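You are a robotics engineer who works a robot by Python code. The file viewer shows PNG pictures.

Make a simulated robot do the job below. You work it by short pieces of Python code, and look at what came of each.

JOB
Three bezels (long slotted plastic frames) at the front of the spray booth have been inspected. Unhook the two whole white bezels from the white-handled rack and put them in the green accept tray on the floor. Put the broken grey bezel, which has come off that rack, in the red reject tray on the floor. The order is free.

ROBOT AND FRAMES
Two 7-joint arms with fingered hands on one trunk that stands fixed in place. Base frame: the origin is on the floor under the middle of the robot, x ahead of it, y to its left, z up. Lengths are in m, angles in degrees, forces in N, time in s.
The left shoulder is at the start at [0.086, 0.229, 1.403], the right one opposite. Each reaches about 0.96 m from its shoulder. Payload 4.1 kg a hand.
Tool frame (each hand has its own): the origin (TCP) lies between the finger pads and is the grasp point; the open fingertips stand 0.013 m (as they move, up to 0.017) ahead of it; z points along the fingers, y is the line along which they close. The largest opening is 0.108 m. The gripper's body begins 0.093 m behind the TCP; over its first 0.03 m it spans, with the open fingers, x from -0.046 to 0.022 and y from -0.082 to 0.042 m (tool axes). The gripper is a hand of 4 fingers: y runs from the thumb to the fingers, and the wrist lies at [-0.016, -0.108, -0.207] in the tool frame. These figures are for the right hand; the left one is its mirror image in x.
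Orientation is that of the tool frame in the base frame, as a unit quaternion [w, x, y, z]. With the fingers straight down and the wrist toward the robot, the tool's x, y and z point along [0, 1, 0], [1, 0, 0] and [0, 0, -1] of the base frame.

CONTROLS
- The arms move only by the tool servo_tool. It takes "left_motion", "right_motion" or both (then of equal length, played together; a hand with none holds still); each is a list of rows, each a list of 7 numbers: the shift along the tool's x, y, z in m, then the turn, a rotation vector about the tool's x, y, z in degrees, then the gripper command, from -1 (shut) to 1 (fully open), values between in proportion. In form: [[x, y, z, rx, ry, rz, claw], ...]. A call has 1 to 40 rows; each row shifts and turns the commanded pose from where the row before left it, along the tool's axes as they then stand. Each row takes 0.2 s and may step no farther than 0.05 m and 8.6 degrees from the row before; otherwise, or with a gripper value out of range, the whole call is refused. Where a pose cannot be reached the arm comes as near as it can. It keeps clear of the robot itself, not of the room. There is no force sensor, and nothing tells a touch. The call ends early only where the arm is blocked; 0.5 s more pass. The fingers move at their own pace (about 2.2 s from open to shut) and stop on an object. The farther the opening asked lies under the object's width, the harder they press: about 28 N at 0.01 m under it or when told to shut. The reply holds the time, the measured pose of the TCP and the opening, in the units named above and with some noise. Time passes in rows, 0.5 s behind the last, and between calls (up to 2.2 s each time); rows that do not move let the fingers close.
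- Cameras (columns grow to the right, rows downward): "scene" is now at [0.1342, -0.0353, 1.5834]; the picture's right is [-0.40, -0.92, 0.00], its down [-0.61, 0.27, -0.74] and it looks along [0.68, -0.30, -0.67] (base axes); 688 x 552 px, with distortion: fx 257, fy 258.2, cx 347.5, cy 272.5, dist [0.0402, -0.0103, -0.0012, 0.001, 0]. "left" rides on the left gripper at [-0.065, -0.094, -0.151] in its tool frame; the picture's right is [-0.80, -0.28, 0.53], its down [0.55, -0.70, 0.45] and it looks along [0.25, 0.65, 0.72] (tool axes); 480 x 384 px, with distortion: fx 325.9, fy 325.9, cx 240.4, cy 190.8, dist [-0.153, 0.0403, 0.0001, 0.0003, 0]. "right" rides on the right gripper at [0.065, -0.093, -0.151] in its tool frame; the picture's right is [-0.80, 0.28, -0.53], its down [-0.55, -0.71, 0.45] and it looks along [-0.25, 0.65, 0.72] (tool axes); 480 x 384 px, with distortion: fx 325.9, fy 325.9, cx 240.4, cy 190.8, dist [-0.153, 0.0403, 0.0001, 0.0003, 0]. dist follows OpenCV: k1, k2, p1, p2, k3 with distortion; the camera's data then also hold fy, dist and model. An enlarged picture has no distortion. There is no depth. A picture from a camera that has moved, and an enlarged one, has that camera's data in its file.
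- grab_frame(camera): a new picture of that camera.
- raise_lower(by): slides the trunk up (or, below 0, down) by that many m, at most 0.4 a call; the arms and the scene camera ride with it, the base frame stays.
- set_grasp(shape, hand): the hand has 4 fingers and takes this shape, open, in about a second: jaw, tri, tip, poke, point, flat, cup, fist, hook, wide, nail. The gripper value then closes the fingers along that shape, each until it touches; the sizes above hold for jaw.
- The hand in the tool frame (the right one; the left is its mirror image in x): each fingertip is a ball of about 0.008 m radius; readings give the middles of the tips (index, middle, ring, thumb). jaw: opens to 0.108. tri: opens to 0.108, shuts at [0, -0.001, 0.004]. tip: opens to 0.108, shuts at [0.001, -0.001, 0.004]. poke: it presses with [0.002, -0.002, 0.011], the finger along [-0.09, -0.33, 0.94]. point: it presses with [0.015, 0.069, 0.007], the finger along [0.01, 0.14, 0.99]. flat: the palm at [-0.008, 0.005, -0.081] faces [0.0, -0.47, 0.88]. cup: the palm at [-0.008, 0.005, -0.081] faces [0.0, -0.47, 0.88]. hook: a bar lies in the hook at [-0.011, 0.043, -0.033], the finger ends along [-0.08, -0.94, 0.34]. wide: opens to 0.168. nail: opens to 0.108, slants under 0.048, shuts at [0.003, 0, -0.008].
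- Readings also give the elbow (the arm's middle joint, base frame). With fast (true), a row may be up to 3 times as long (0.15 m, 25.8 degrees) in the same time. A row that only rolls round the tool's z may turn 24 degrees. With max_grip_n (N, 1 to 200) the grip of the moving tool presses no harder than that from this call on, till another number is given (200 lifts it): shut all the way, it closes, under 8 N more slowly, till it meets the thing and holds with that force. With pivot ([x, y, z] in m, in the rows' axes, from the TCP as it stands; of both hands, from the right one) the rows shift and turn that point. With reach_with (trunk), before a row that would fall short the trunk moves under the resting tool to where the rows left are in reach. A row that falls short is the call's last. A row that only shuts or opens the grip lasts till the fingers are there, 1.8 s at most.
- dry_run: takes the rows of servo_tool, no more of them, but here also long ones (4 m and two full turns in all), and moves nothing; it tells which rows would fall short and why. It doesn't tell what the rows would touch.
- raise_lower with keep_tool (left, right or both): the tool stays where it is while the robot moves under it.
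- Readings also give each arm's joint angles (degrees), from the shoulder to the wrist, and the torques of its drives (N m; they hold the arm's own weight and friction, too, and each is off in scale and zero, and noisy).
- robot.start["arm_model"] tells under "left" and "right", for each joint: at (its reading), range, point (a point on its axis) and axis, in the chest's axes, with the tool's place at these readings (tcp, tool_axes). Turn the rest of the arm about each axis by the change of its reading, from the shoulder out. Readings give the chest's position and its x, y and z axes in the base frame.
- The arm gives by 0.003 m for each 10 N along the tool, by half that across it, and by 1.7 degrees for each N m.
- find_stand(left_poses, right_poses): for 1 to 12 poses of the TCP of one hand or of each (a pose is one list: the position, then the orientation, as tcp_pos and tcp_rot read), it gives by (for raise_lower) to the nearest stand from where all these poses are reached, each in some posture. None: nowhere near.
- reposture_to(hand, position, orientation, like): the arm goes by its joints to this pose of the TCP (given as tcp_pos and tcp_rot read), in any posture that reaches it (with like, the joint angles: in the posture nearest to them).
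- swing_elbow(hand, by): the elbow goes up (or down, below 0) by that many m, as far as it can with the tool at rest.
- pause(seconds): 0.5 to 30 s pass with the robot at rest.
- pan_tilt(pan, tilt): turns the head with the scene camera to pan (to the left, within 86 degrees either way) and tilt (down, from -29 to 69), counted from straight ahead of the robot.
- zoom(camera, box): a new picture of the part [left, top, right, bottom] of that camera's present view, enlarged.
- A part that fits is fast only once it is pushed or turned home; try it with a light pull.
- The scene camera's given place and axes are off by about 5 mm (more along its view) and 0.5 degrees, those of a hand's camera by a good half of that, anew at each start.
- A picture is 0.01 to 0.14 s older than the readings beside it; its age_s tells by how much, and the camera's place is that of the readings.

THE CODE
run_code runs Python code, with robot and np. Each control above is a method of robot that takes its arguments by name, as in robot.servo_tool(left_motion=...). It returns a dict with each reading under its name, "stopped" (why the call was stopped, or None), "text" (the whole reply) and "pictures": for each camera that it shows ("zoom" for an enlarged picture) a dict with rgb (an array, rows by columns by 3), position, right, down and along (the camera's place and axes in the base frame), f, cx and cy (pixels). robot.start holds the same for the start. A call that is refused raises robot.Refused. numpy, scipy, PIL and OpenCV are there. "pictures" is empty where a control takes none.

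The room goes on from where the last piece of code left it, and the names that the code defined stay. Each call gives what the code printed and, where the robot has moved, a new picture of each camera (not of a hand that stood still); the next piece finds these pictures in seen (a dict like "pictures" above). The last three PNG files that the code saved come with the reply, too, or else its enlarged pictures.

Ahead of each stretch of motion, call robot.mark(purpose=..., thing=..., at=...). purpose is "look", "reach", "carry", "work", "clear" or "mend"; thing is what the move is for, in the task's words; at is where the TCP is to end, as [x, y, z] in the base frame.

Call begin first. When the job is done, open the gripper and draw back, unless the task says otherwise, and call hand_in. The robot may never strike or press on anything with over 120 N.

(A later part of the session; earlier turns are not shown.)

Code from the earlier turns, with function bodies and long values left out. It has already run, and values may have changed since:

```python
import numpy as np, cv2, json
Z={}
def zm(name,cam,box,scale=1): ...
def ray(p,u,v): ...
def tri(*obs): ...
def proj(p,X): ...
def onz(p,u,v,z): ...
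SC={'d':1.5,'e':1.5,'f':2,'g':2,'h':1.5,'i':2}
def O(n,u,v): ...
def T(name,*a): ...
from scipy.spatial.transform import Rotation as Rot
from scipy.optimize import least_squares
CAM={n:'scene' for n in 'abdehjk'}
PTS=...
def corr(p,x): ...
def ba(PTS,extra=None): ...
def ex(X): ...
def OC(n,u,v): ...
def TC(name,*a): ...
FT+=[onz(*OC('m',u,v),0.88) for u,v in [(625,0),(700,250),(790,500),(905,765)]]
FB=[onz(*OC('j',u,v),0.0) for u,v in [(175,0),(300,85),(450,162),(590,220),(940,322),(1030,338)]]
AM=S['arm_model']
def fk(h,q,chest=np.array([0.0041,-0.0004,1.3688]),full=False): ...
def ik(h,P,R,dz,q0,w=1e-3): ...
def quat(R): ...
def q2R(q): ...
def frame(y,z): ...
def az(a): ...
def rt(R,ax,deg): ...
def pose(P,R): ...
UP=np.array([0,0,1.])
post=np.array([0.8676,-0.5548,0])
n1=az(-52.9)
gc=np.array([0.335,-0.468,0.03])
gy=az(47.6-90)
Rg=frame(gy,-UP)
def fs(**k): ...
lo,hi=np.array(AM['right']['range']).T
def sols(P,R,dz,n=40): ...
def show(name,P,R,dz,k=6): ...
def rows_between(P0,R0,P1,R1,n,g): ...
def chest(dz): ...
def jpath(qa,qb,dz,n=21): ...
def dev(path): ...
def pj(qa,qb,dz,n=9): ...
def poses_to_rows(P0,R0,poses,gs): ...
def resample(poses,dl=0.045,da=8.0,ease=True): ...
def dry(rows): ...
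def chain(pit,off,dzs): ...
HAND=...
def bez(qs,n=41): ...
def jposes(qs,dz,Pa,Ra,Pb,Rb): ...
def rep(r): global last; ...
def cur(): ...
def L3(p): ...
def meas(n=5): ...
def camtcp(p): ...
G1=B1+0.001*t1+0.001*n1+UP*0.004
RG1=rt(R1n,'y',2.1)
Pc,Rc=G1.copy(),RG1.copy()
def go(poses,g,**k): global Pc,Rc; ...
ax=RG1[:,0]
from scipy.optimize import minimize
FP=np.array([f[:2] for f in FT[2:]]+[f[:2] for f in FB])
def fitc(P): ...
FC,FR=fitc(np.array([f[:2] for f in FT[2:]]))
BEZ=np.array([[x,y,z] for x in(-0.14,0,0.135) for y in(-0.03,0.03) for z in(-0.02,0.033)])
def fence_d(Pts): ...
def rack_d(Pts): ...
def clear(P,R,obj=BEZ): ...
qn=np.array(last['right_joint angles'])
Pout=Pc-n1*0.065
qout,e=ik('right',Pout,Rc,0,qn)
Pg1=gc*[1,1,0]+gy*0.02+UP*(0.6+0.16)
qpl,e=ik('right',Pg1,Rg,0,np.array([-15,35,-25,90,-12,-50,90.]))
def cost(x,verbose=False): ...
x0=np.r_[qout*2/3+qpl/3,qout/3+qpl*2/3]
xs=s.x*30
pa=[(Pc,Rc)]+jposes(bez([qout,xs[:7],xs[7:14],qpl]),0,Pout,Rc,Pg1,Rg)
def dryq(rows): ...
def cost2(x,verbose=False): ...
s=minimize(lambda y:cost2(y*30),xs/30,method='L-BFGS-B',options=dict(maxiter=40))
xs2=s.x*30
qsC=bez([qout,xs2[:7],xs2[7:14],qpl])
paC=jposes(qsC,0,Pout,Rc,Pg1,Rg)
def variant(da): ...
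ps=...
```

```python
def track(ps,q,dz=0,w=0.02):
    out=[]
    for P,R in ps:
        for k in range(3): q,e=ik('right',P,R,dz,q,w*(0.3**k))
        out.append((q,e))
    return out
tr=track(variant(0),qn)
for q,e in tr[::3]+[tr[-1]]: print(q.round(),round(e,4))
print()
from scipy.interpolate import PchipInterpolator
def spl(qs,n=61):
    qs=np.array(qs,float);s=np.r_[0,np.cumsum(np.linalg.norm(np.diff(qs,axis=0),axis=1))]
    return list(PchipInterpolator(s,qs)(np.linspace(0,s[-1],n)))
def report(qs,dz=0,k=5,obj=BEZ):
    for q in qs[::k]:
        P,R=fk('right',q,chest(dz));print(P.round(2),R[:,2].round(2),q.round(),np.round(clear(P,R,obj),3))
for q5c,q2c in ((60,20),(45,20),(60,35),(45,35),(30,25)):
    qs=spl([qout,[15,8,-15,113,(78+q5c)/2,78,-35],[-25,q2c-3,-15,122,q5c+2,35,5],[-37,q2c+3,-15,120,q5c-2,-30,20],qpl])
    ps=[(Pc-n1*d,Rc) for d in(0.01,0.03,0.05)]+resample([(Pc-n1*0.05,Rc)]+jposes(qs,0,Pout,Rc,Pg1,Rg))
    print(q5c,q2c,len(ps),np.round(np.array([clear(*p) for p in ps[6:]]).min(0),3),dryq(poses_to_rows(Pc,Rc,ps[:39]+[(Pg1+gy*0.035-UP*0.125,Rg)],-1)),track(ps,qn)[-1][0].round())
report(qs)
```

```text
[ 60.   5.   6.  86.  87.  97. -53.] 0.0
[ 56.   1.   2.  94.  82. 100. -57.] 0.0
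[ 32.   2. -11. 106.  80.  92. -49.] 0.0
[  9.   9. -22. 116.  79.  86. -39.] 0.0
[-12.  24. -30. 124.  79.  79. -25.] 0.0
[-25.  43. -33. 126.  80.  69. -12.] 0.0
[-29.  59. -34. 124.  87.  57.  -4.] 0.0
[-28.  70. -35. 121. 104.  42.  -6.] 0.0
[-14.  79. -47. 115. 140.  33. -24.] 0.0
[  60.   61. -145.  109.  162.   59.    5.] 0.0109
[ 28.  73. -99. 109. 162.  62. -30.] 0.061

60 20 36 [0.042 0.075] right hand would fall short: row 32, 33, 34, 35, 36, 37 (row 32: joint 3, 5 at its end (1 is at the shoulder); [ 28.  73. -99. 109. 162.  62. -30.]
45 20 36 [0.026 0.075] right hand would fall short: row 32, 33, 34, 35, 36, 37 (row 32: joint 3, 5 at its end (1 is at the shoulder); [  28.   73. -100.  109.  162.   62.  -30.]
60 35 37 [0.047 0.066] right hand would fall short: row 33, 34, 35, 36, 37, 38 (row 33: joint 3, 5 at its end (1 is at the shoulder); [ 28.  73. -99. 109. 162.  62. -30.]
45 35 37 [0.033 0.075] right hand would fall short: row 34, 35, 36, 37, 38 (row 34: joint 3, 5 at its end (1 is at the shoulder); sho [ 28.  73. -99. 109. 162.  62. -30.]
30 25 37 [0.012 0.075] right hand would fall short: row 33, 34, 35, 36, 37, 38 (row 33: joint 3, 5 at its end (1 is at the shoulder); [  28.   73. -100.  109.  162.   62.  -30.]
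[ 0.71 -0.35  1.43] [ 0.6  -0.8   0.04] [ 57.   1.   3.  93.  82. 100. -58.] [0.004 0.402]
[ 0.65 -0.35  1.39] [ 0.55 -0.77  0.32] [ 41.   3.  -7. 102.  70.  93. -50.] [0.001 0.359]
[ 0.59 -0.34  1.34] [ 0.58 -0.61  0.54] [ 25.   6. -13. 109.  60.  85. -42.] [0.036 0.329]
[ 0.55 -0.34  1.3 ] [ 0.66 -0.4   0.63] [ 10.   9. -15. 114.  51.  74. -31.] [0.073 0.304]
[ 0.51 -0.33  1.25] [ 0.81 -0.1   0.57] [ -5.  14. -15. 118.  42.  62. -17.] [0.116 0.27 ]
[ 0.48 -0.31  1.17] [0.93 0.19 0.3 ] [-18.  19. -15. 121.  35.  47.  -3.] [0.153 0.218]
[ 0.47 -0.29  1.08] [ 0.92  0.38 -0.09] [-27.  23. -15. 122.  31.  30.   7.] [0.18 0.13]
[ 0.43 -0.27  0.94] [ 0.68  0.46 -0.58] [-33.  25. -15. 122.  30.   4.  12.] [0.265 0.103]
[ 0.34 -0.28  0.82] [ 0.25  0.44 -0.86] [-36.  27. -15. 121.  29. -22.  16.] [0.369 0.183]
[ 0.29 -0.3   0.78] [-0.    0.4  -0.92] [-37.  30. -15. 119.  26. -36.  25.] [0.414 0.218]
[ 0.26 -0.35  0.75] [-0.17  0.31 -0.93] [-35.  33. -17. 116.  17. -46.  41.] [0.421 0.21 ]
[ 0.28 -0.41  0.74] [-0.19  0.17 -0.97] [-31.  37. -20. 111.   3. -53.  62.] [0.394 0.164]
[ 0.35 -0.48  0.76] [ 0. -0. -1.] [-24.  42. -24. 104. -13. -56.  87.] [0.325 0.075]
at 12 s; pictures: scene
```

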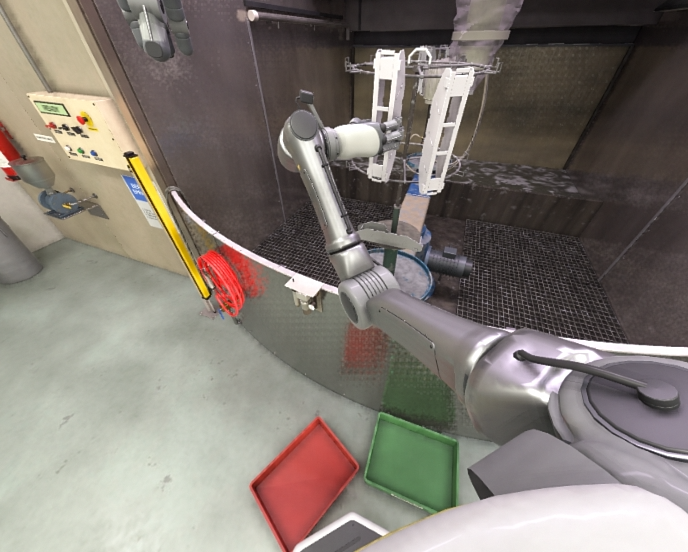

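```python
_m=AM['right'];_A=np.array(_m['axis']);_A/=np.linalg.norm(_A,axis=1)[:,None];_Pp=np.array(_m['point']);_at=np.array(_m['at']);_T=np.array(_m['tool_axes']).T
def fkb(Q,dz=0):
    Q=np.atleast_2d(Q);n=len(Q);R=np.tile(np.eye(3),(n,1,1));t=np.zeros((n,3));pts=[];axs=[]
    for i in range(7):
        pts.append(R@_Pp[i]+t);axs.append(R@_A[i]);a=_A[i];K=np.array([[0,-a[2],a[1]],[a[2],0,-a[0]],[-a[1],a[0],0]]);th=np.radians(Q[:,i]-_at[i])[:,None,None]
        Ri=np.eye(3)+np.sin(th)*K+(1-np.cos(th))*(K@K)
        t=t+np.einsum('nij,nj->ni',R,_Pp[i]-Ri@_Pp[i]);R=R@Ri
    P=R@np.array(_m['tcp'])+t;pts=np.stack(pts,1);axs=np.stack(axs,1)
    J=np.concatenate([np.cross(axs,P[:,None]-pts),axs],2).transpose(0,2,1)
    return P+chest(dz)+[0.005,0,-0.003],R@_T,pts+chest(dz),J
from scipy.special import comb
def bern(k,n):
    t=np.linspace(0,1,n)[:,None];i=np.arange(k+1)[None];return comb(k,i)*t**i*(1-t)**(k-i)
def optpath(qa,qb,Pb,Rb,dz,init=None,obj=BEZ,need_r=None,need_f=None,k=5,n=31,wn=30,extra=None):
    Bm=bern(k,n);PT=np.r_[HAND,obj]
    if init is None: init=np.array([qa+(qb-qa)*i/k for i in range(1,k+1)])
    nr=np.minimum(0.0+0.012*np.arange(n),0.09) if need_r is None else need_r
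    nf=np.full(n,0.07) if need_f is None else need_f
    def res(x):
        Q=Bm@np.r_[[qa],x.reshape(k,7)];P,R,pts,J=fkb(Q,dz);dq=np.radians(np.diff(Q,axis=0))
        Jm=fkb((Q[1:]+Q[:-1])/2,dz)[3];N=dq-np.einsum('nij,nj->ni',np.linalg.pinv(Jm)@Jm,dq)
        H=(P[:,None]+np.einsum('nij,kj->nki',R,PT));H=np.concatenate([H,pts[:,[5]]],1).reshape(-1,3)
        a=rack_d(H).reshape(n,-1).min(1);b=fence_d(H).reshape(n,-1).min(1)
        el=fence_d(pts[:,3])
        body=np.maximum(0.30-np.linalg.norm((pts[:,3,:2]-[0,0])*[0.85,1.0],axis=1),0)
        r=[np.sqrt(2*n)*np.diff(P,axis=0).ravel(),np.sqrt(0.08*n)*np.diff(R,axis=0).ravel(),np.sqrt(0.03*n)*dq.ravel(),wn*N.ravel(),
           20*np.maximum(nr-a,0),20*np.maximum(nf-b,0),20*np.maximum(0.14-el,0),10*body,0.05*np.maximum(lo+12-Q,0).ravel(),0.05*np.maximum(Q-hi+12,0).ravel(),100*(P[-1]-Pb),30*(R[-1]-Rb).ravel()]
        if extra: r.append(extra(Q,P,R,pts))
        return np.concatenate(r)
    s=least_squares(res,init.ravel(),x_scale=30,max_nfev=150)
    ctrl=np.r_[[qa],s.x.reshape(k,7)]
    return list(bern(k,61)@ctrl),s.cost,ctrl
qs,c,ctrl=optpath(qout,qpl,Pg1,Rg,0);print(c);report(qs)
ps=[(Pc-n1*d,Rc) for d in(0.01,0.03,0.05)]+resample([(Pc-n1*0.05,Rc)]+jposes(qs,0,Pout,Rc,Pg1,Rg))
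print(len(ps),dryq(poses_to_rows(Pc,Rc,ps[:39]+[(Pg1+gy*0.035-UP*0.125,Rg)],-1)),track(ps,qn)[-1][0].round())
```

```text
2.0600807552583054
[ 0.71 -0.35  1.43] [ 0.6  -0.8   0.04] [ 57.   1.   3.  93.  82. 100. -58.] [0.004 0.402]
[ 0.67 -0.33  1.34] [ 0.77 -0.64  0.02] [ 39.  -2.  -2. 112.  91.  91. -60.] [0.035 0.317]
[ 0.64 -0.33  1.26] [ 0.9  -0.44  0.03] [ 21.   1.  -7. 125. 103.  82. -56.] [0.057 0.238]
[ 0.6  -0.33  1.19] [ 0.97 -0.23  0.04] [  5.   8.  -9. 132. 114.  72. -48.] [0.093 0.168]
[ 0.56 -0.34  1.11] [ 1.   -0.02  0.01] [ -9.  17. -11. 133. 121.  60. -37.] [0.123 0.099]
[ 0.51 -0.35  1.04] [ 0.98  0.18 -0.05] [-21.  27. -10. 131. 123.  47. -24.] [0.172 0.067]
[ 0.47 -0.38  0.99] [ 0.92  0.37 -0.12] [-29.  35.  -9. 126. 118.  32. -11.] [0.208 0.084]
[ 0.43 -0.4   0.95] [ 0.8   0.55 -0.23] [-34.  39.  -5. 121. 107.  16.   2.] [0.227 0.069]
[ 0.4  -0.42  0.91] [ 0.65  0.65 -0.4 ] [-36.  39.  -1. 116.  90.  -0.  14.] [0.248 0.073]
[ 0.38 -0.44  0.86] [ 0.49  0.63 -0.6 ] [-35.  34.   3. 113.  68. -16.  25.] [0.276 0.074]
[ 0.37 -0.46  0.82] [ 0.35  0.49 -0.8 ] [-32.  26.   7. 110.  43. -32.  32.] [0.289 0.07 ]
[ 0.36 -0.48  0.78] [ 0.21  0.27 -0.94] [-27.  16.   9. 109.  16. -44.  37.] [0.305 0.07 ]
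[ 0.35 -0.48  0.76] [ 0.  0. -1.] [-23.   8.   7. 105. -11. -54.  39.] [0.325 0.075]
28 right hand would fall short: row 26, 27, 28, 29 (row 26: joint 5 at its end (1 is at the shoulder); short by 0 [ 28.  73. -99. 109. 162.  62. -30.]
at 12 s; pictures: scene
```

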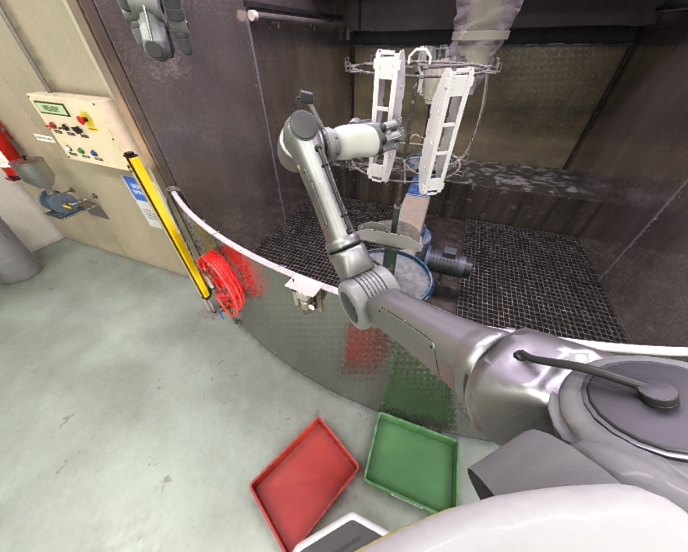

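```python
qsC=qs;paC=jposes(qsC,0,Pout,Rc,Pg1,Rg)
def variant(da,dp=0):
    out=[];n=len(paC)-1
    for i,(P,R) in enumerate(paC):
        t=i/n;w=np.interp(t,[0,0.25,0.55,0.75,1],[0,0,1,1,0]);w=w*w*(3-2*w)
        out.append((P,Rot.from_rotvec(UP*np.radians(da)*w).as_matrix()@rt(R,'x',dp*w)))
    return [(Pc-n1*d,Rc) for d in(0.01,0.03,0.05)]+resample([(Pc-n1*0.05,Rc)]+out)
for da,dp in [(-10,0),(5,0),(10,0),(20,0),(30,0),(0,10),(0,20),(0,30),(0,40),(0,-10)]:
    ps=variant(da,dp);tr=track(ps,qn)
    print(da,dp,len(ps),np.round(np.array([clear(*p) for p in ps[6:]]).min(0),3),dryq(poses_to_rows(Pc,Rc,ps[:39]+[(Pg1+gy*0.035-UP*0.125,Rg)],-1))[28:],tr[-1][0].round(),'min q6',round(min(abs(t[0][5]) for t in tr)))
```

```text
-10 0 28 [0.046 0.069]  row 26, 27, 28, 29 (row 26: joint 5 at its end (1 is at the shoulder); short by 0 [ 28.  73. -99. 109. 162.  62. -30.] min q6 23
5 0 29 [0.045 0.067]  [-22.   7.   8. 105. -11. -54.  38.] min q6 8
10 0 29 [0.046 0.064]  [-22.   7.   8. 105. -11. -54.  37.] min q6 4
20 0 31 [0.045 0.059]  [-22.   6.   9. 105. -11. -54.  37.] min q6 1
30 0 33 [0.045 0.052]  [-22.   6.   9. 105. -11. -54.  36.] min q6 5
0 10 29 [0.045 0.067]  [ 28.  73. -99. 109. 162.  62. -30.] min q6 5
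0 20 31 [0.045 0.065]  [ 28.  73. -99. 109. 162.  62. -30.] min q6 1
0 30 32 [0.046 0.052]  [-25.  25.  -8. 104. -13. -54.  63.] min q6 4
0 40 34 [0.046 0.04 ]  [-25.  28. -11. 104. -13. -55.  67.] min q6 1
0 -10 29 [0.044 0.066]  row 27, 28, 29, 30 (row 27: joint 5 at its end (1 is at the shoulder); short by 0 [ 28.  73. -99. 109. 162.  62. -30.] min q6 21
at 12 s; pictures: scene
```

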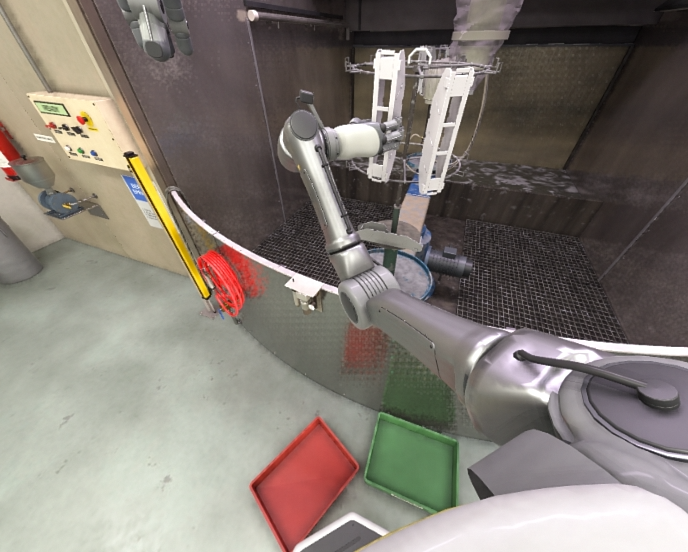

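```python
n=len(paC)-1
paC=[(P-gy*0.02*np.interp(i/n,[0,0.15,0.4,0.8,1],[0,0,1,1,0]),R) for i,(P,R) in enumerate(paC)]
ok=[]
for da in (8,13,18):
    ps=variant(da);t=dryq(poses_to_rows(Pc,Rc,ps+[(Pg1+gy*0.035-UP*0.125,Rg)],-1));ok.append(t.startswith('every'));print(da,t,np.round(np.array([clear(*p) for p in ps[6:]]).min(0),3))
ps=variant(13);print([tuple(np.round(clear(*p),3).tolist()) for p in ps[:8]])
print(np.round([t[0] for t in track(ps,qn)])[::2])
if all(ok):
    robot.mark(purpose='carry',thing='left white bezel',at=L3(Pg1))
    r=go(ps,-1)
```

```text
8 every row is in reach [0.046 0.075]
13 every row is in reach [0.045 0.075]
18 every row is in reach [0.045 0.074]
[(0.0, 0.407), (0.0, 0.405), (0.0, 0.403), (0.007, 0.396), (0.024, 0.359), (0.035, 0.319), (0.045, 0.279), (0.058, 0.24)]
[[ 60.   5.   6.  86.  87.  97. -53.]
 [ 58.   2.   4.  91.  83.  99. -56.]
 [ 48.  -1.  -0. 103.  86.  96. -60.]
 [ 31.  -0.  -5. 119.  97.  88. -59.]
 [ 13.   5.  -9. 130. 108.  79. -53.]
 [ -3.  14. -12. 134. 118.  68. -42.]
 [-17.  26. -13. 135. 124.  53. -29.]
 [-27.  36. -11. 130. 121.  35. -13.]
 [-33.  36.  -5. 123.  98.  11.  11.]
 [-31.  58. -24. 115.  70.  25.  43.]
 [-28.  67. -32. 110.  63.  23.  48.]
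 [-32.  58. -19. 109.  59.   1.  40.]
 [-33.  39.  -5. 109.  34. -23.  45.]
 [-30.  25.  -1. 108.  11. -39.  50.]
 [-26.  18.  -1. 105.  -8. -52.  53.]]
stopped: None
t 19.6 tcp [0.3492, -0.4797, 0.7616] [-0.003, 0.916, 0.402, 0.0] w 0.0454
q [-23.3, 11.9, 3.0, 104.8, -12.0, -54.4, 45.7] elbow [-0.0628, -0.3146, 1.0143] chest [0.0022, -0.0013, 1.3692]
tq [2.56, 7.34, 2.67, 12.54, -1.06, 0.72, 0.43]
cmd [ 0.3498 -0.4815  0.76  ] cam tcp None
at 20 s; pictures: scene, right
```

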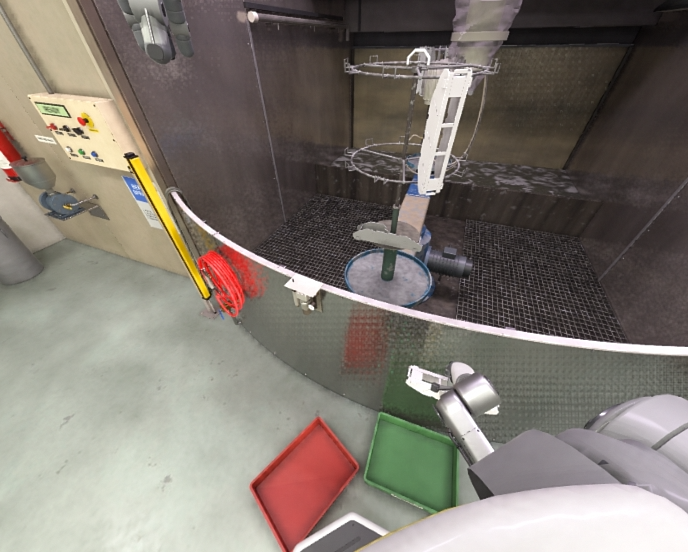

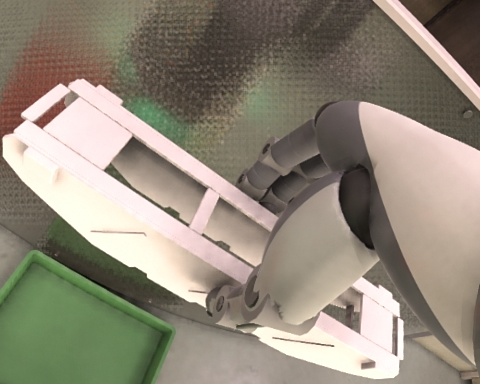

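```python
Z['right3']=seen['right'];CAM['right3']='right';Z['scene3']=seen['scene'];CAM['scene3']='scene'
_sv=lambda n,c,b:(Z.__setitem__(n,robot.zoom(camera=c,box=b)['pictures']['zoom']),CAM.__setitem__(n,c))
_sv('B2hi','scene',[400,60,500,200]);_sv('Ghi','scene',[350,205,430,269]);_sv('tr3','right',[0,240,190,384])
robot.mark(purpose='carry',thing='left white bezel',at=L3(Pc-UP*0.6))
r=robot.raise_lower(by=-0.3);rep(r);Pc=Pc-UP*0.3
SC.update({'v':1.5,'w':1.5,'x':2});CAM.update(v='scene',w='scene',x='right')
zm('v','scene',[220,350,500,552],1.5)
zm('w','scene',[350,130,450,210],1.5)
zm('x','right',[0,200,240,384],2)
```

```text
stopped: None
t 23.9 tcp [0.3484, -0.4779, 0.4628] [-0.003, 0.916, 0.402, 0.0] w 0.0455
q [-23.1, 11.6, 3.1, 104.4, -12.1, -54.1, 45.5] elbow [-0.0591, -0.3124, 0.7164] chest [0.0033, -0.0013, 1.0711]
tq [2.67, 6.98, 2.56, 12.17, -0.97, 0.75, 0.42]
v 640.2 314.3 -135.5 (548, 688, 3)
w 1784.2 -16.7 973.4 (548, 688, 3)
x 570.6 480.5 -6.9 (384, 480, 3)
at 24 s; pictures: scene, right, left, z_v.png, z_w.png, z_x.png
```

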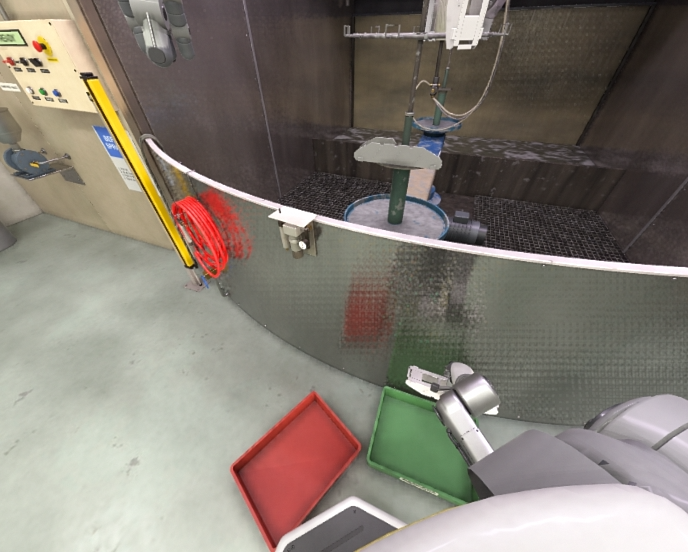

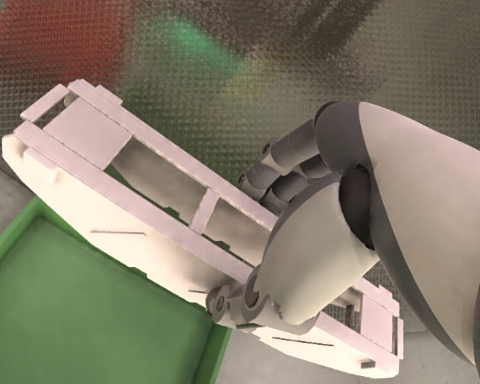

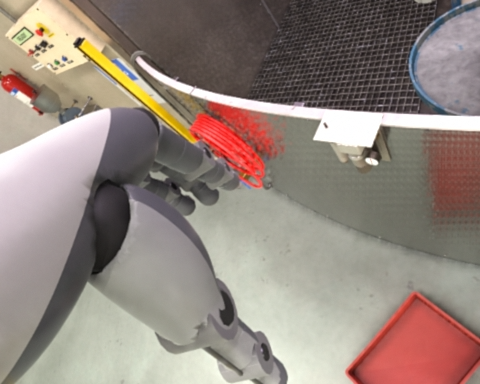

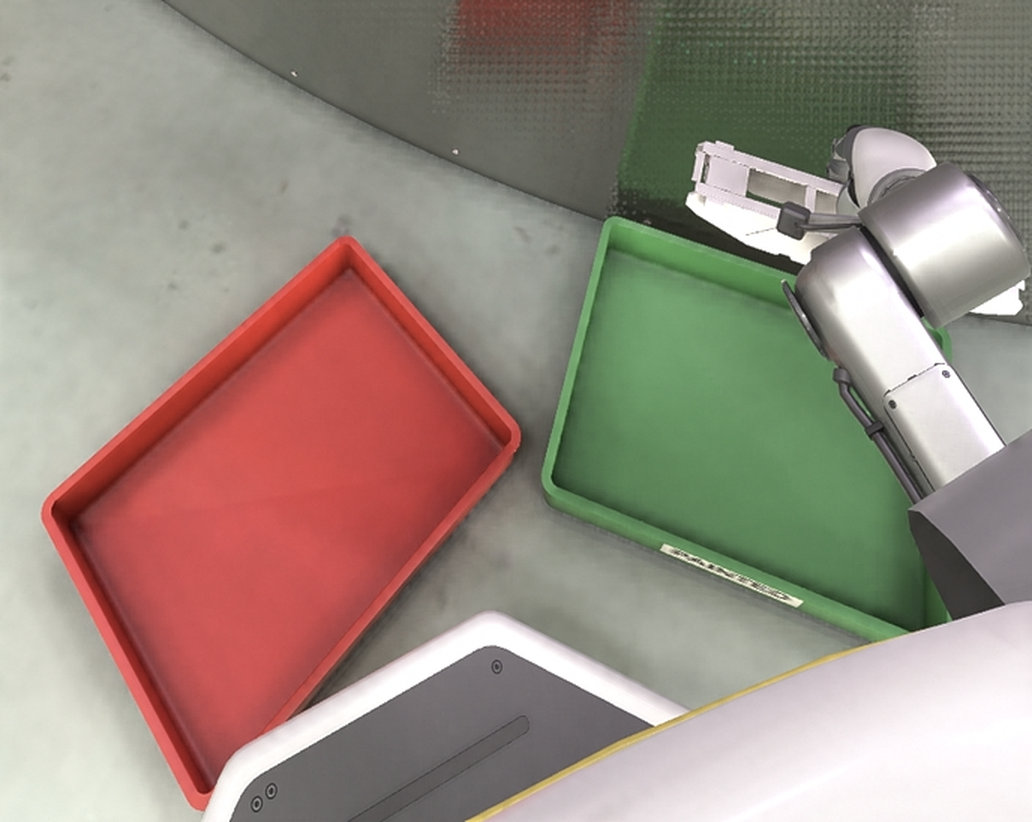

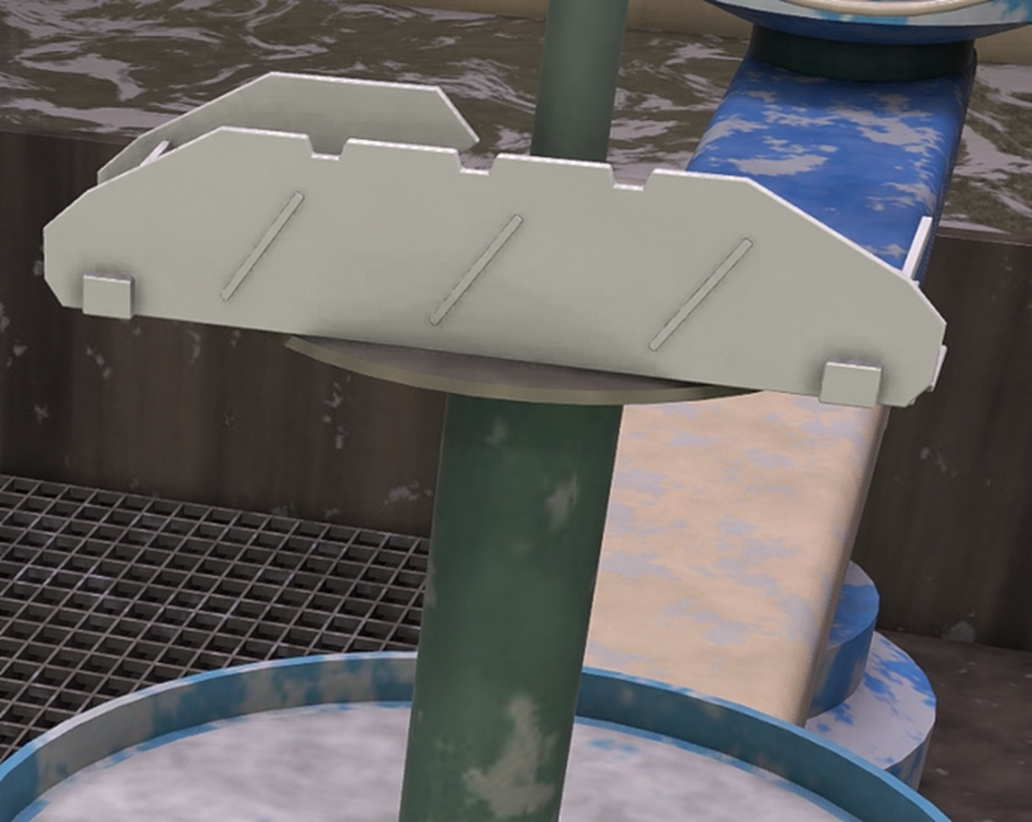

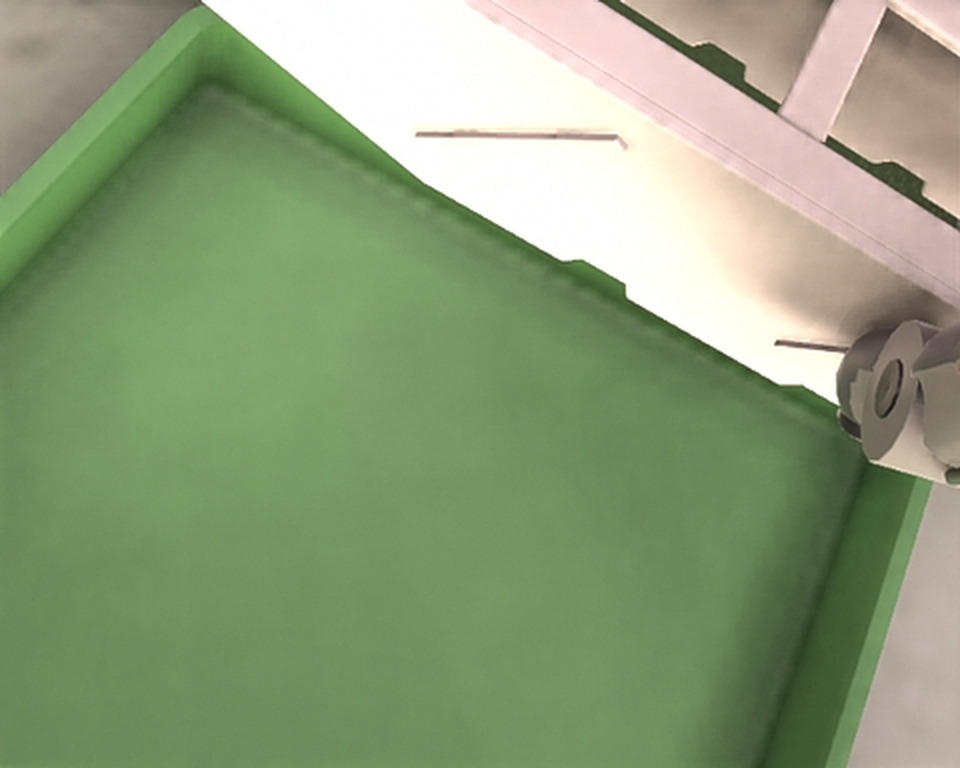

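```python
Z['right4']=seen['right'];CAM['right4']='right'
PTS['red1']+=[('v',345,243)];PTS['red2']+=[('v',515,438)];PTS['red3']+=[('v',49,513)];PTS['green1']+=[('v',613,222),('x',200,13)];PTS['green2']+=[('v',548,487)]
PTS['Gfp1']+=[('w',271,73)];PTS['Gfp2']+=[('w',439,88)];PTS['Gnp1']+=[('w',222,127)];PTS['Gnl']+=[('w',46,229)];PTS['Gnn1']+=[('w',308,136)];PTS['Gnp2']+=[('w',751,179)];PTS['Gbar']+=[('w',927,218)];PTS['GbarL']+=[('w',165,143)]
PTS['Gnr']=[('h',927,541),('w',945,323),('u',877,519)]
PTS['Gbr']=[('h',893,602),('w',909,405)]
PTS['Gbl']=[('h',62,426),('w',62,305)]
PTS['Gnn2']=[('h',450,348),('w',457,151)];PTS['Gnn3']=[('h',600,377),('w',609,166)]
PTS['Gfp3']=[('h',475,289),('w',478,139),('g',371,408),('i',941,436)]
PTS['screw']=[('j',487,695),('v',497,666)]
PTS['green1 floor']=[('j',606,258),('v',617,252),('x',207,83),('m',414,385)]
C,X,s=ba(PTS,ex)
for c in C: print(c,C[c][:3],np.degrees(C[c][3:]))
for n in X:
    if n[0]=='G' or 'junc' in n or n[:3] in('red','gre','scr'): print(n,X[n])
print(np.sqrt(np.mean(s.fun**2)),np.abs(s.fun).max())
zr=X['green1'][2]
print([onz(*OC('right3',u,v),zr) for u,v in [(34,252),(174,328)]])
print([onz(*OC('j',u,v),zr) for u,v in [(601,225),(941,346),(933,612),(533,510)]])
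```

```text
scene [0.0016 0.003  0.0011] [ 0.4261 -0.258  -0.0265]
right [ 0.0002  0.0026 -0.0039] [-0.3351  0.1528  0.0286]
left [ 0.0005 -0.0027  0.0008] [-0.0332  0.028   0.1913]
ring junction [ 0.7361 -0.4759  1.5164]
lower junction [ 0.73   -0.4695  1.2847]
Gfp1 [ 0.9109 -0.4731  1.0617]
Gfp2 [ 0.8726 -0.5093  1.0629]
Gnp1 [ 0.8761 -0.438   1.0581]
Gnl [ 0.9167 -0.4017  1.0241]
Gnn1 [ 0.8579 -0.4563  1.0589]
Gnp2 [ 0.7672 -0.5446  1.0608]
Gbar [ 0.7686 -0.6121  1.0417]
GbarL [ 0.9325 -0.4494  1.039 ]
red1 [ 0.6876 -0.1015  0.0628]
red2 [ 0.409  -0.2067  0.0631]
red3 [0.5452 0.2681 0.0617]
green1 [ 0.5709 -0.4166  0.0751]
green2 [ 0.3545 -0.2184  0.0749]
Gnr [ 0.7272 -0.5893  1.028 ]
Gbr [ 0.7291 -0.5841  1.0056]
Gbl [ 0.9113 -0.4045  1.0024]
Gnn2 [ 0.8263 -0.4877  1.0591]
Gnn3 [ 0.7959 -0.5188  1.0593]
Gfp3 [ 0.8649 -0.5193  1.0493]
screw [ 0.2284 -0.0976  0.2777]
green1 floor [ 0.5613 -0.4205  0.0147]
0.6655980826309661 4.476435174488628
[array([ 0.5732, -0.422 ,  0.0751]), array([ 0.3101, -0.713 ,  0.0751])]
[array([ 0.5794, -0.4164,  0.0751]), array([ 0.3025, -0.7179,  0.0751]), array([ 0.1191, -0.5472,  0.0751]), array([ 0.3553, -0.2109,  0.0751])]
at 24 s; pictures: none, as the robot has not moved
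```

```python
r=robot.raise_lower(by=-0.3);rep(r);Pc=Pc-UP*0.3
SC.update({'y':1.5,'z':2});CAM.update(y='scene',z='right')
zm('y','scene',[340,330,540,530],1.5)
zm('z','right',[0,0,480,384],2)
```

```text
stopped: None
t 28.1 tcp [0.3491, -0.4777, 0.162] [-0.004, 0.916, 0.402, 0.0] w 0.0456
q [-23.1, 11.8, 3.1, 104.7, -11.9, -54.4, 45.5] elbow [-0.0601, -0.3152, 0.4139] chest [0.002, -0.0011, 0.769]
tq [2.81, 7.08, 2.37, 12.38, -1.0, 0.74, 0.48]
y 726.7 88.2 -159.0 (548, 688, 3)
z 285.6 240.6 190.7 (384, 480, 3)
at 28 s; pictures: scene, right, left, z_y.png, z_z.png
```

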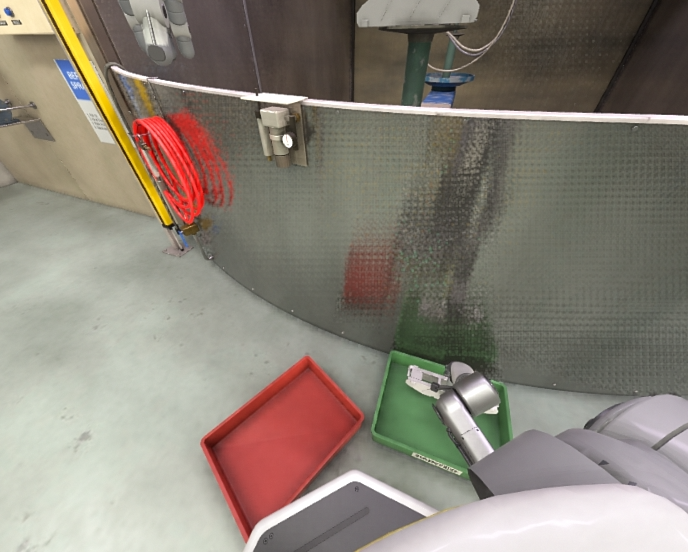

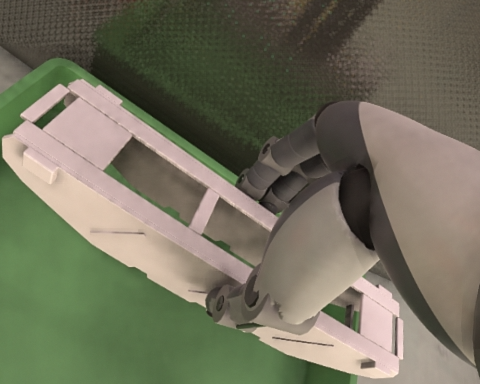

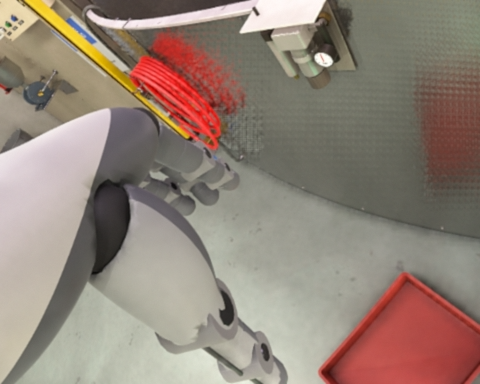

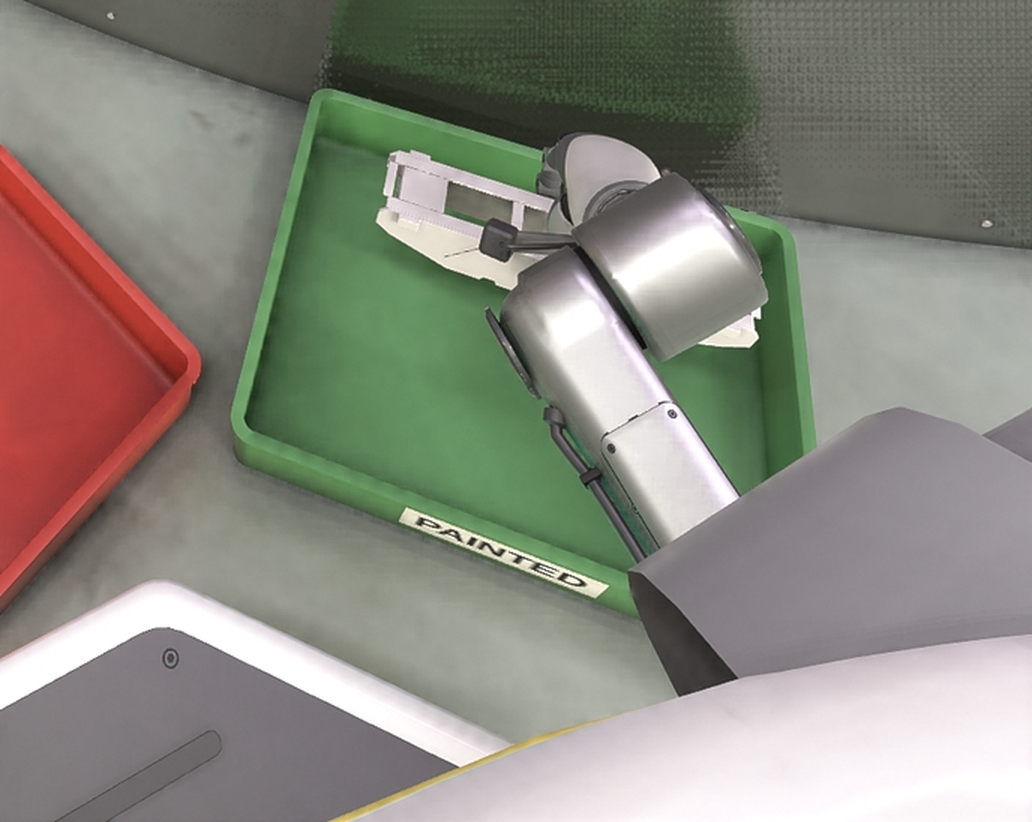

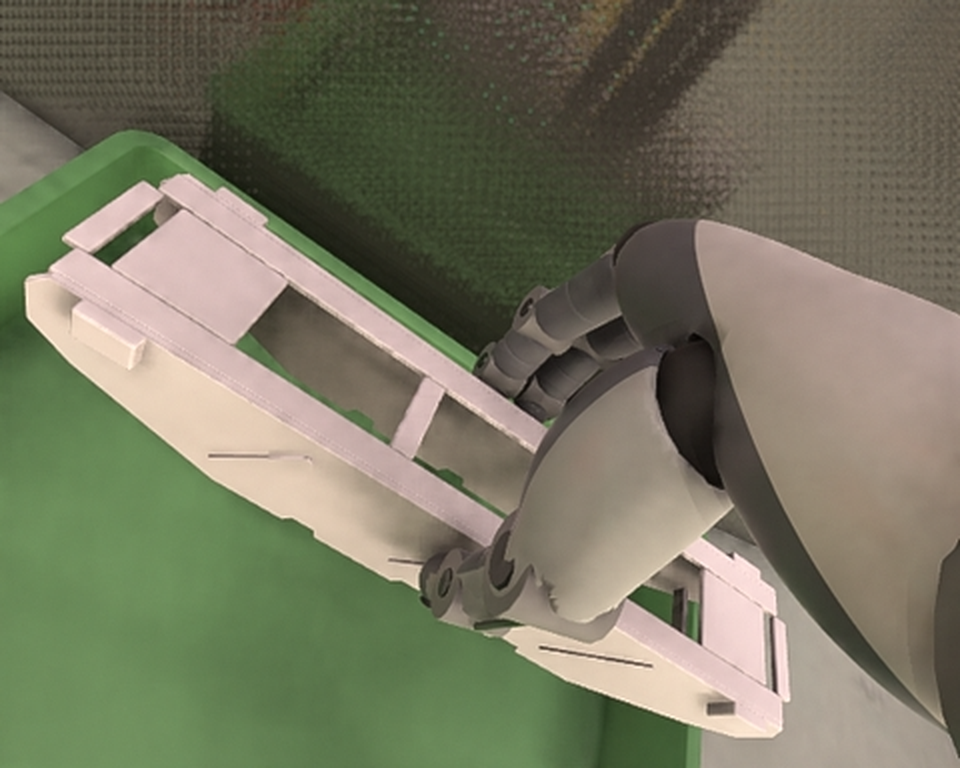

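```python
Z['right5']=seen['right'];CAM['right5']='right'
def intool(n,u,v,axis,val):
    p=Z[n];P,R=camtcp(p);o,d=ray(*OC(n,u,v));o=R.T@(o-P);d=R.T@d
    return o+d*(val-o[axis])/d[axis]
for u,v in [(210,478),(282,519),(316,534),(388,578),(518,651),(583,692)]: print('edge',intool('z',u,v,1,-0.0245))
for u,v in [(52,271),(780,722)]: print('face edge',intool('z',u,v,1,-0.0245))
PTS['green1']+=[('y',323,94),('z',133,137)];PTS['green2']+=[('y',236,423)];PTS['red2']+=[('y',196,367)]
PTS['green1 floor']+=[('y',325,140)]
PTS['screw']+=[('y',171,657)]
PTS['green3']=[('j',936,349),('y',786,230),('right3',172,328)]
PTS['rivetA']=[('j',448,151),('v',455,151),('y',110,16),('m',409,142)]
C,X,s=ba(PTS,ex)
for c in C: print(c,C[c][:3],np.degrees(C[c][3:]))
for n in X:
    if n[:3] in('red','gre','scr','riv'): print(n,X[n])
print(np.sqrt(np.mean(s.fun**2)),np.abs(s.fun).max())
g2=X['green2'];o,d=ray(*OC('y',243,462));print('outer foot of near corner',onz(*OC('y',243,462),0),g2)
print(camtcp(Z['z']))
zm('y2','scene',[375,340,435,400],1.5)
```

```text
edge [ 0.0707 -0.0245  0.0421]
edge [ 0.0439 -0.0245  0.0432]
edge [ 0.0318 -0.0245  0.0402]
edge [ 0.0009 -0.0245  0.0438]
edge [-0.0598 -0.0245  0.0452]
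edge [-0.0978 -0.0245  0.0504]
face edge [ 0.1222 -0.0245 -0.0206]
face edge [-0.1311 -0.0245 -0.0141]
scene [0.0014 0.0058 0.0014] [ 0.5661 -0.253   0.0115]
right [ 0.0005  0.004  -0.0036] [-0.2682  0.1834  0.0349]
left [ 0.0004 -0.0017  0.0011] [0.0472 0.0285 0.1628]
red1 [ 0.689  -0.1019  0.0634]
red2 [ 0.4104 -0.2076  0.0641]
red3 [0.5467 0.2675 0.0623]
green1 [ 0.5723 -0.4181  0.0715]
green2 [ 0.358  -0.2182  0.0728]
screw [ 0.2317 -0.0996  0.2499]
green1 floor [ 0.5626 -0.4219  0.0096]
green3 [ 0.3074 -0.7146  0.0659]
rivetA [ 0.7583 -0.281   0.0376]
0.8290724777489112 3.865361453503309
outer foot of near corner [ 0.3531 -0.2249  0.    ] [ 0.358  -0.2182  0.0728]
(array([ 0.3497, -0.4796,  0.1619]), array([[ 0.6781,  0.735 , -0.0036],
       [ 0.735 , -0.678 ,  0.0036],
       [ 0.0002, -0.0051, -1.    ]]))
y2 2380.0 -184.0 -618.1 (548, 688, 3)
at 28 s; pictures: z_y2.png
```

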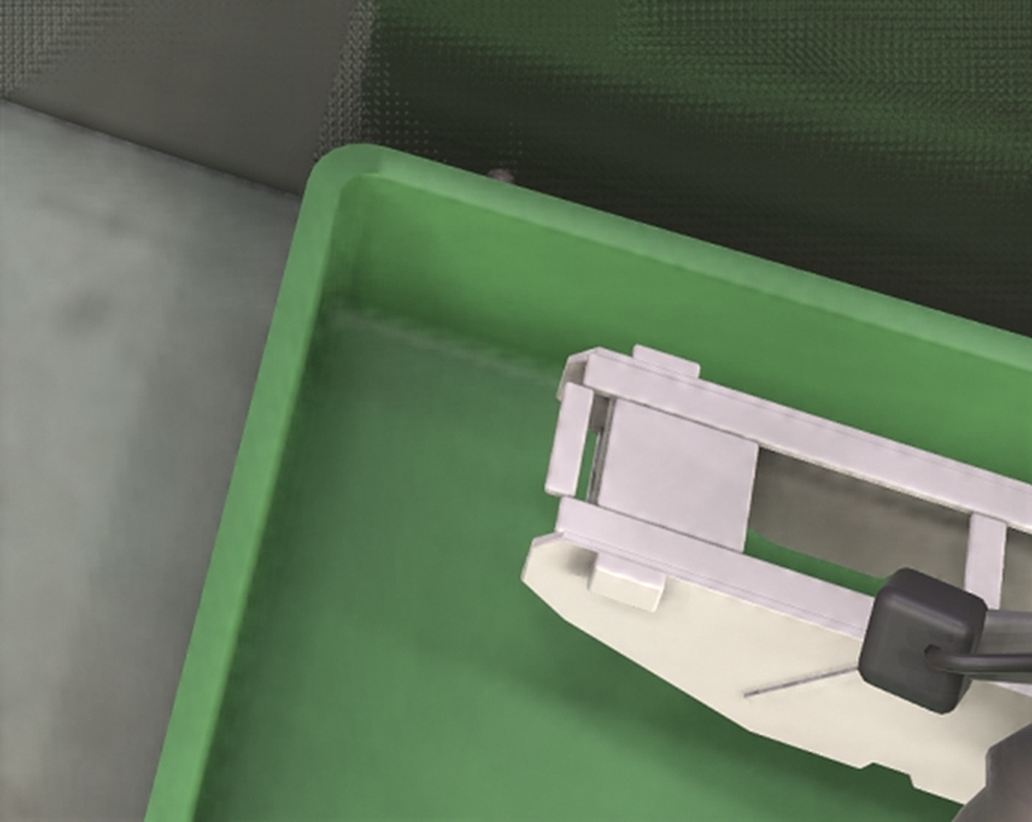

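```python
SC['y2']=1.5;CAM['y2']='scene'
Pm,Rm=camtcp(Z['z'])
for nm,a in {'peak':[('y2',752,731),('z',210,478)],'notch':[('y2',860,768),('z',282,519)],'plate tL':[('y2',598,503),('z',112,266)],'plate bL':[('y2',744,550),('z',237,344)],'plate bR':[('y2',757,445),('z',287,283)],'far end':[('y',752,346),('z',773,737)]}.items():
    Xw,e=tri(*[OC(*o) for o in a]);print(nm,Xw,Rm.T@(Xw-Pm),np.round(e,4))
gcen=(X['green2']+X['green3'])/2;gx=X['green1']-X['green3'];gx[2]=0;print(gcen,np.linalg.norm(gx),np.degrees(np.arctan2(gx[1],gx[0])),np.linalg.norm((X['green1']-X['green2'])[:2]))
print(fence_d(np.array([gcen+gy*0.055])))
```

```text
peak [ 0.3817 -0.4132  0.1111] [ 0.0704 -0.0213  0.051 ] [0.0007 0.0007]
notch [ 0.3632 -0.4325  0.1112] [ 0.0438 -0.0217  0.0509] [0.0017 0.0017]
plate tL [ 0.4243 -0.3867  0.1695] [ 0.1188 -0.0082 -0.0075] [0.0003 0.0003]
plate bL [ 0.4035 -0.4149  0.1628] [ 0.084  -0.0044 -0.0008] [0.0006 0.0006]
plate bR [ 0.4225 -0.4321  0.1664] [ 0.0842  0.0212 -0.0046] [0.001 0.001]
far end [ 0.2371 -0.5525  0.1724] [-0.13   -0.0334 -0.0103] [0.0035 0.0035]
[ 0.3327 -0.4664  0.0693] 0.39759796884183946 48.22466277439803 0.29301381085564626
[0.1226]
at 28 s; pictures: none, as the robot has not moved
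```

```python
gcen=np.array([0.333,-0.466,0]);gx=az(48);gy=az(-42);Rg=frame(gy,-UP)
T1=gcen+gy*0.052+gx*0.003+UP*0.046
ps=[(Pc+(T1-Pc)*[a,a,b],Rg) for a,b in((0.35,0.2),(0.8,0.5),(1,0.75),(1,0.9),(1,0.97),(1,1))]
if dry(poses_to_rows(Pc,Rc,ps,-1))['text'].startswith('every'):
    robot.mark(purpose='carry',thing='left white bezel',at=L3(T1))
    r=go(ps,-1)
    zm('y','scene',[360,340,520,468],1.5)
```

```text
6 rows: every row is in reach
stopped: None
t 29.8 tcp [0.3741, -0.496, 0.0474] [-0.001, 0.914, 0.407, 0.001] w 0.0455
q [-14.2, 11.8, 3.0, 76.2, -18.3, -35.2, 53.5] elbow [0.0033, -0.3181, 0.4007] chest [0.0015, -0.0007, 0.7686]
tq [4.43, 8.32, 1.98, 11.6, -0.88, 0.55, 0.43]
cmd [ 0.3737 -0.4986  0.046 ] cam tcp None
y 1124.1 -52.8 -289.2 (548, 688, 3)
at 30 s; pictures: scene, right, z_y.png
```

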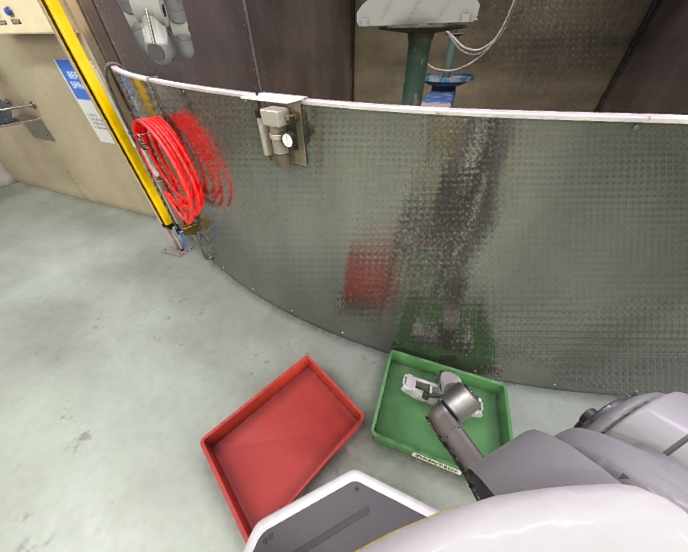

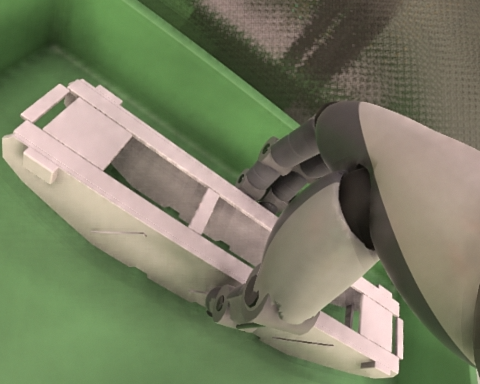

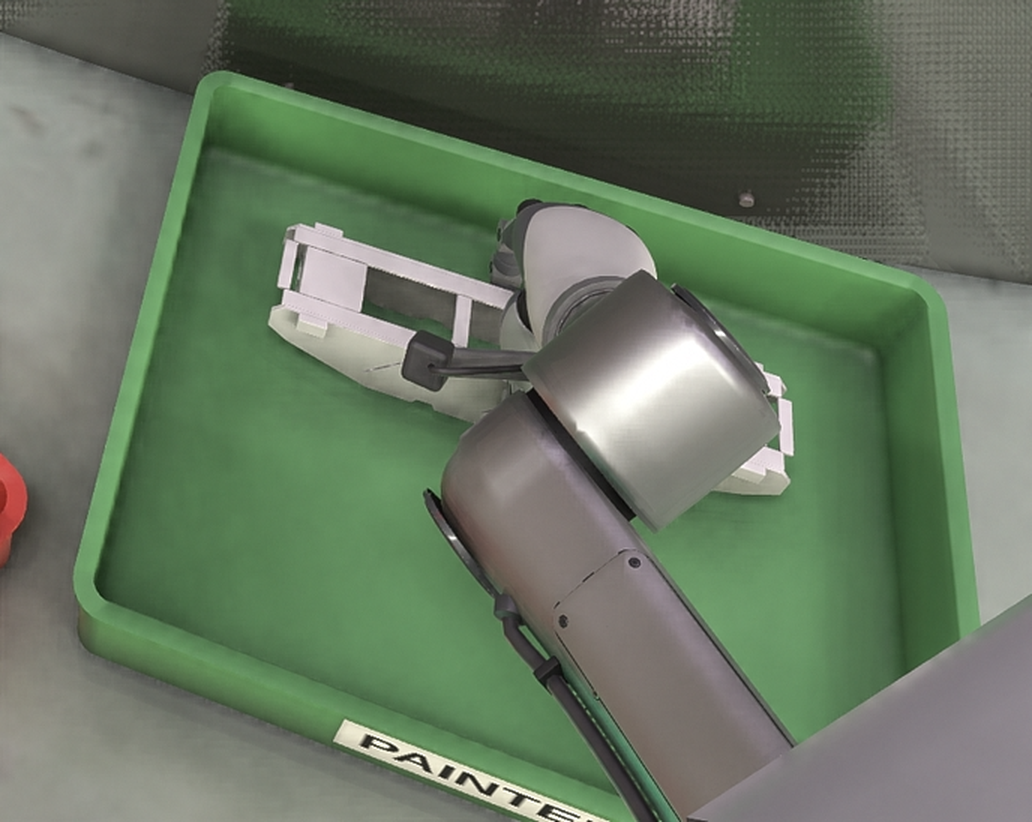

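```python
Z['right6']=seen['right'];CAM['right6']='right'
SC['z2']=2;CAM['z2']='right'
zm('z2','right',[0,0,160,128],2)
d=np.abs(Z['right6']['rgb'].astype(int)-Z['right5']['rgb']).sum(2)
a=cv2.cvtColor(Z['right5']['rgb'],cv2.COLOR_RGB2GRAY);b=cv2.cvtColor(Z['right6']['rgb'],cv2.COLOR_RGB2GRAY)
pts=np.array([[[80,84]],[[133,136]],[[108,168]],[[17,128]],[[55,177]],[[214,191]],[[400,350]],[[368,366]]],np.float32)
p2,st,_=cv2.calcOpticalFlowPyrLK(a,b,pts,None,winSize=(11,11),maxLevel=0);print((p2-pts)[:,0].round(2))
print(camtcp(Z['right6'])[0])
```

```text
z2 811.4 683.2 542.4 (384, 480, 3)
[[-0.14 -0.16]
 [-0.12  0.79]
 [-0.35  0.1 ]
 [-0.3  -0.24]
 [-0.53 -0.55]
 [ 0.44  0.08]
 [-0.35 -0.77]
 [ 0.39  0.24]]
[ 0.3743 -0.4948  0.0464]
at 30 s; pictures: z_z2.png
```

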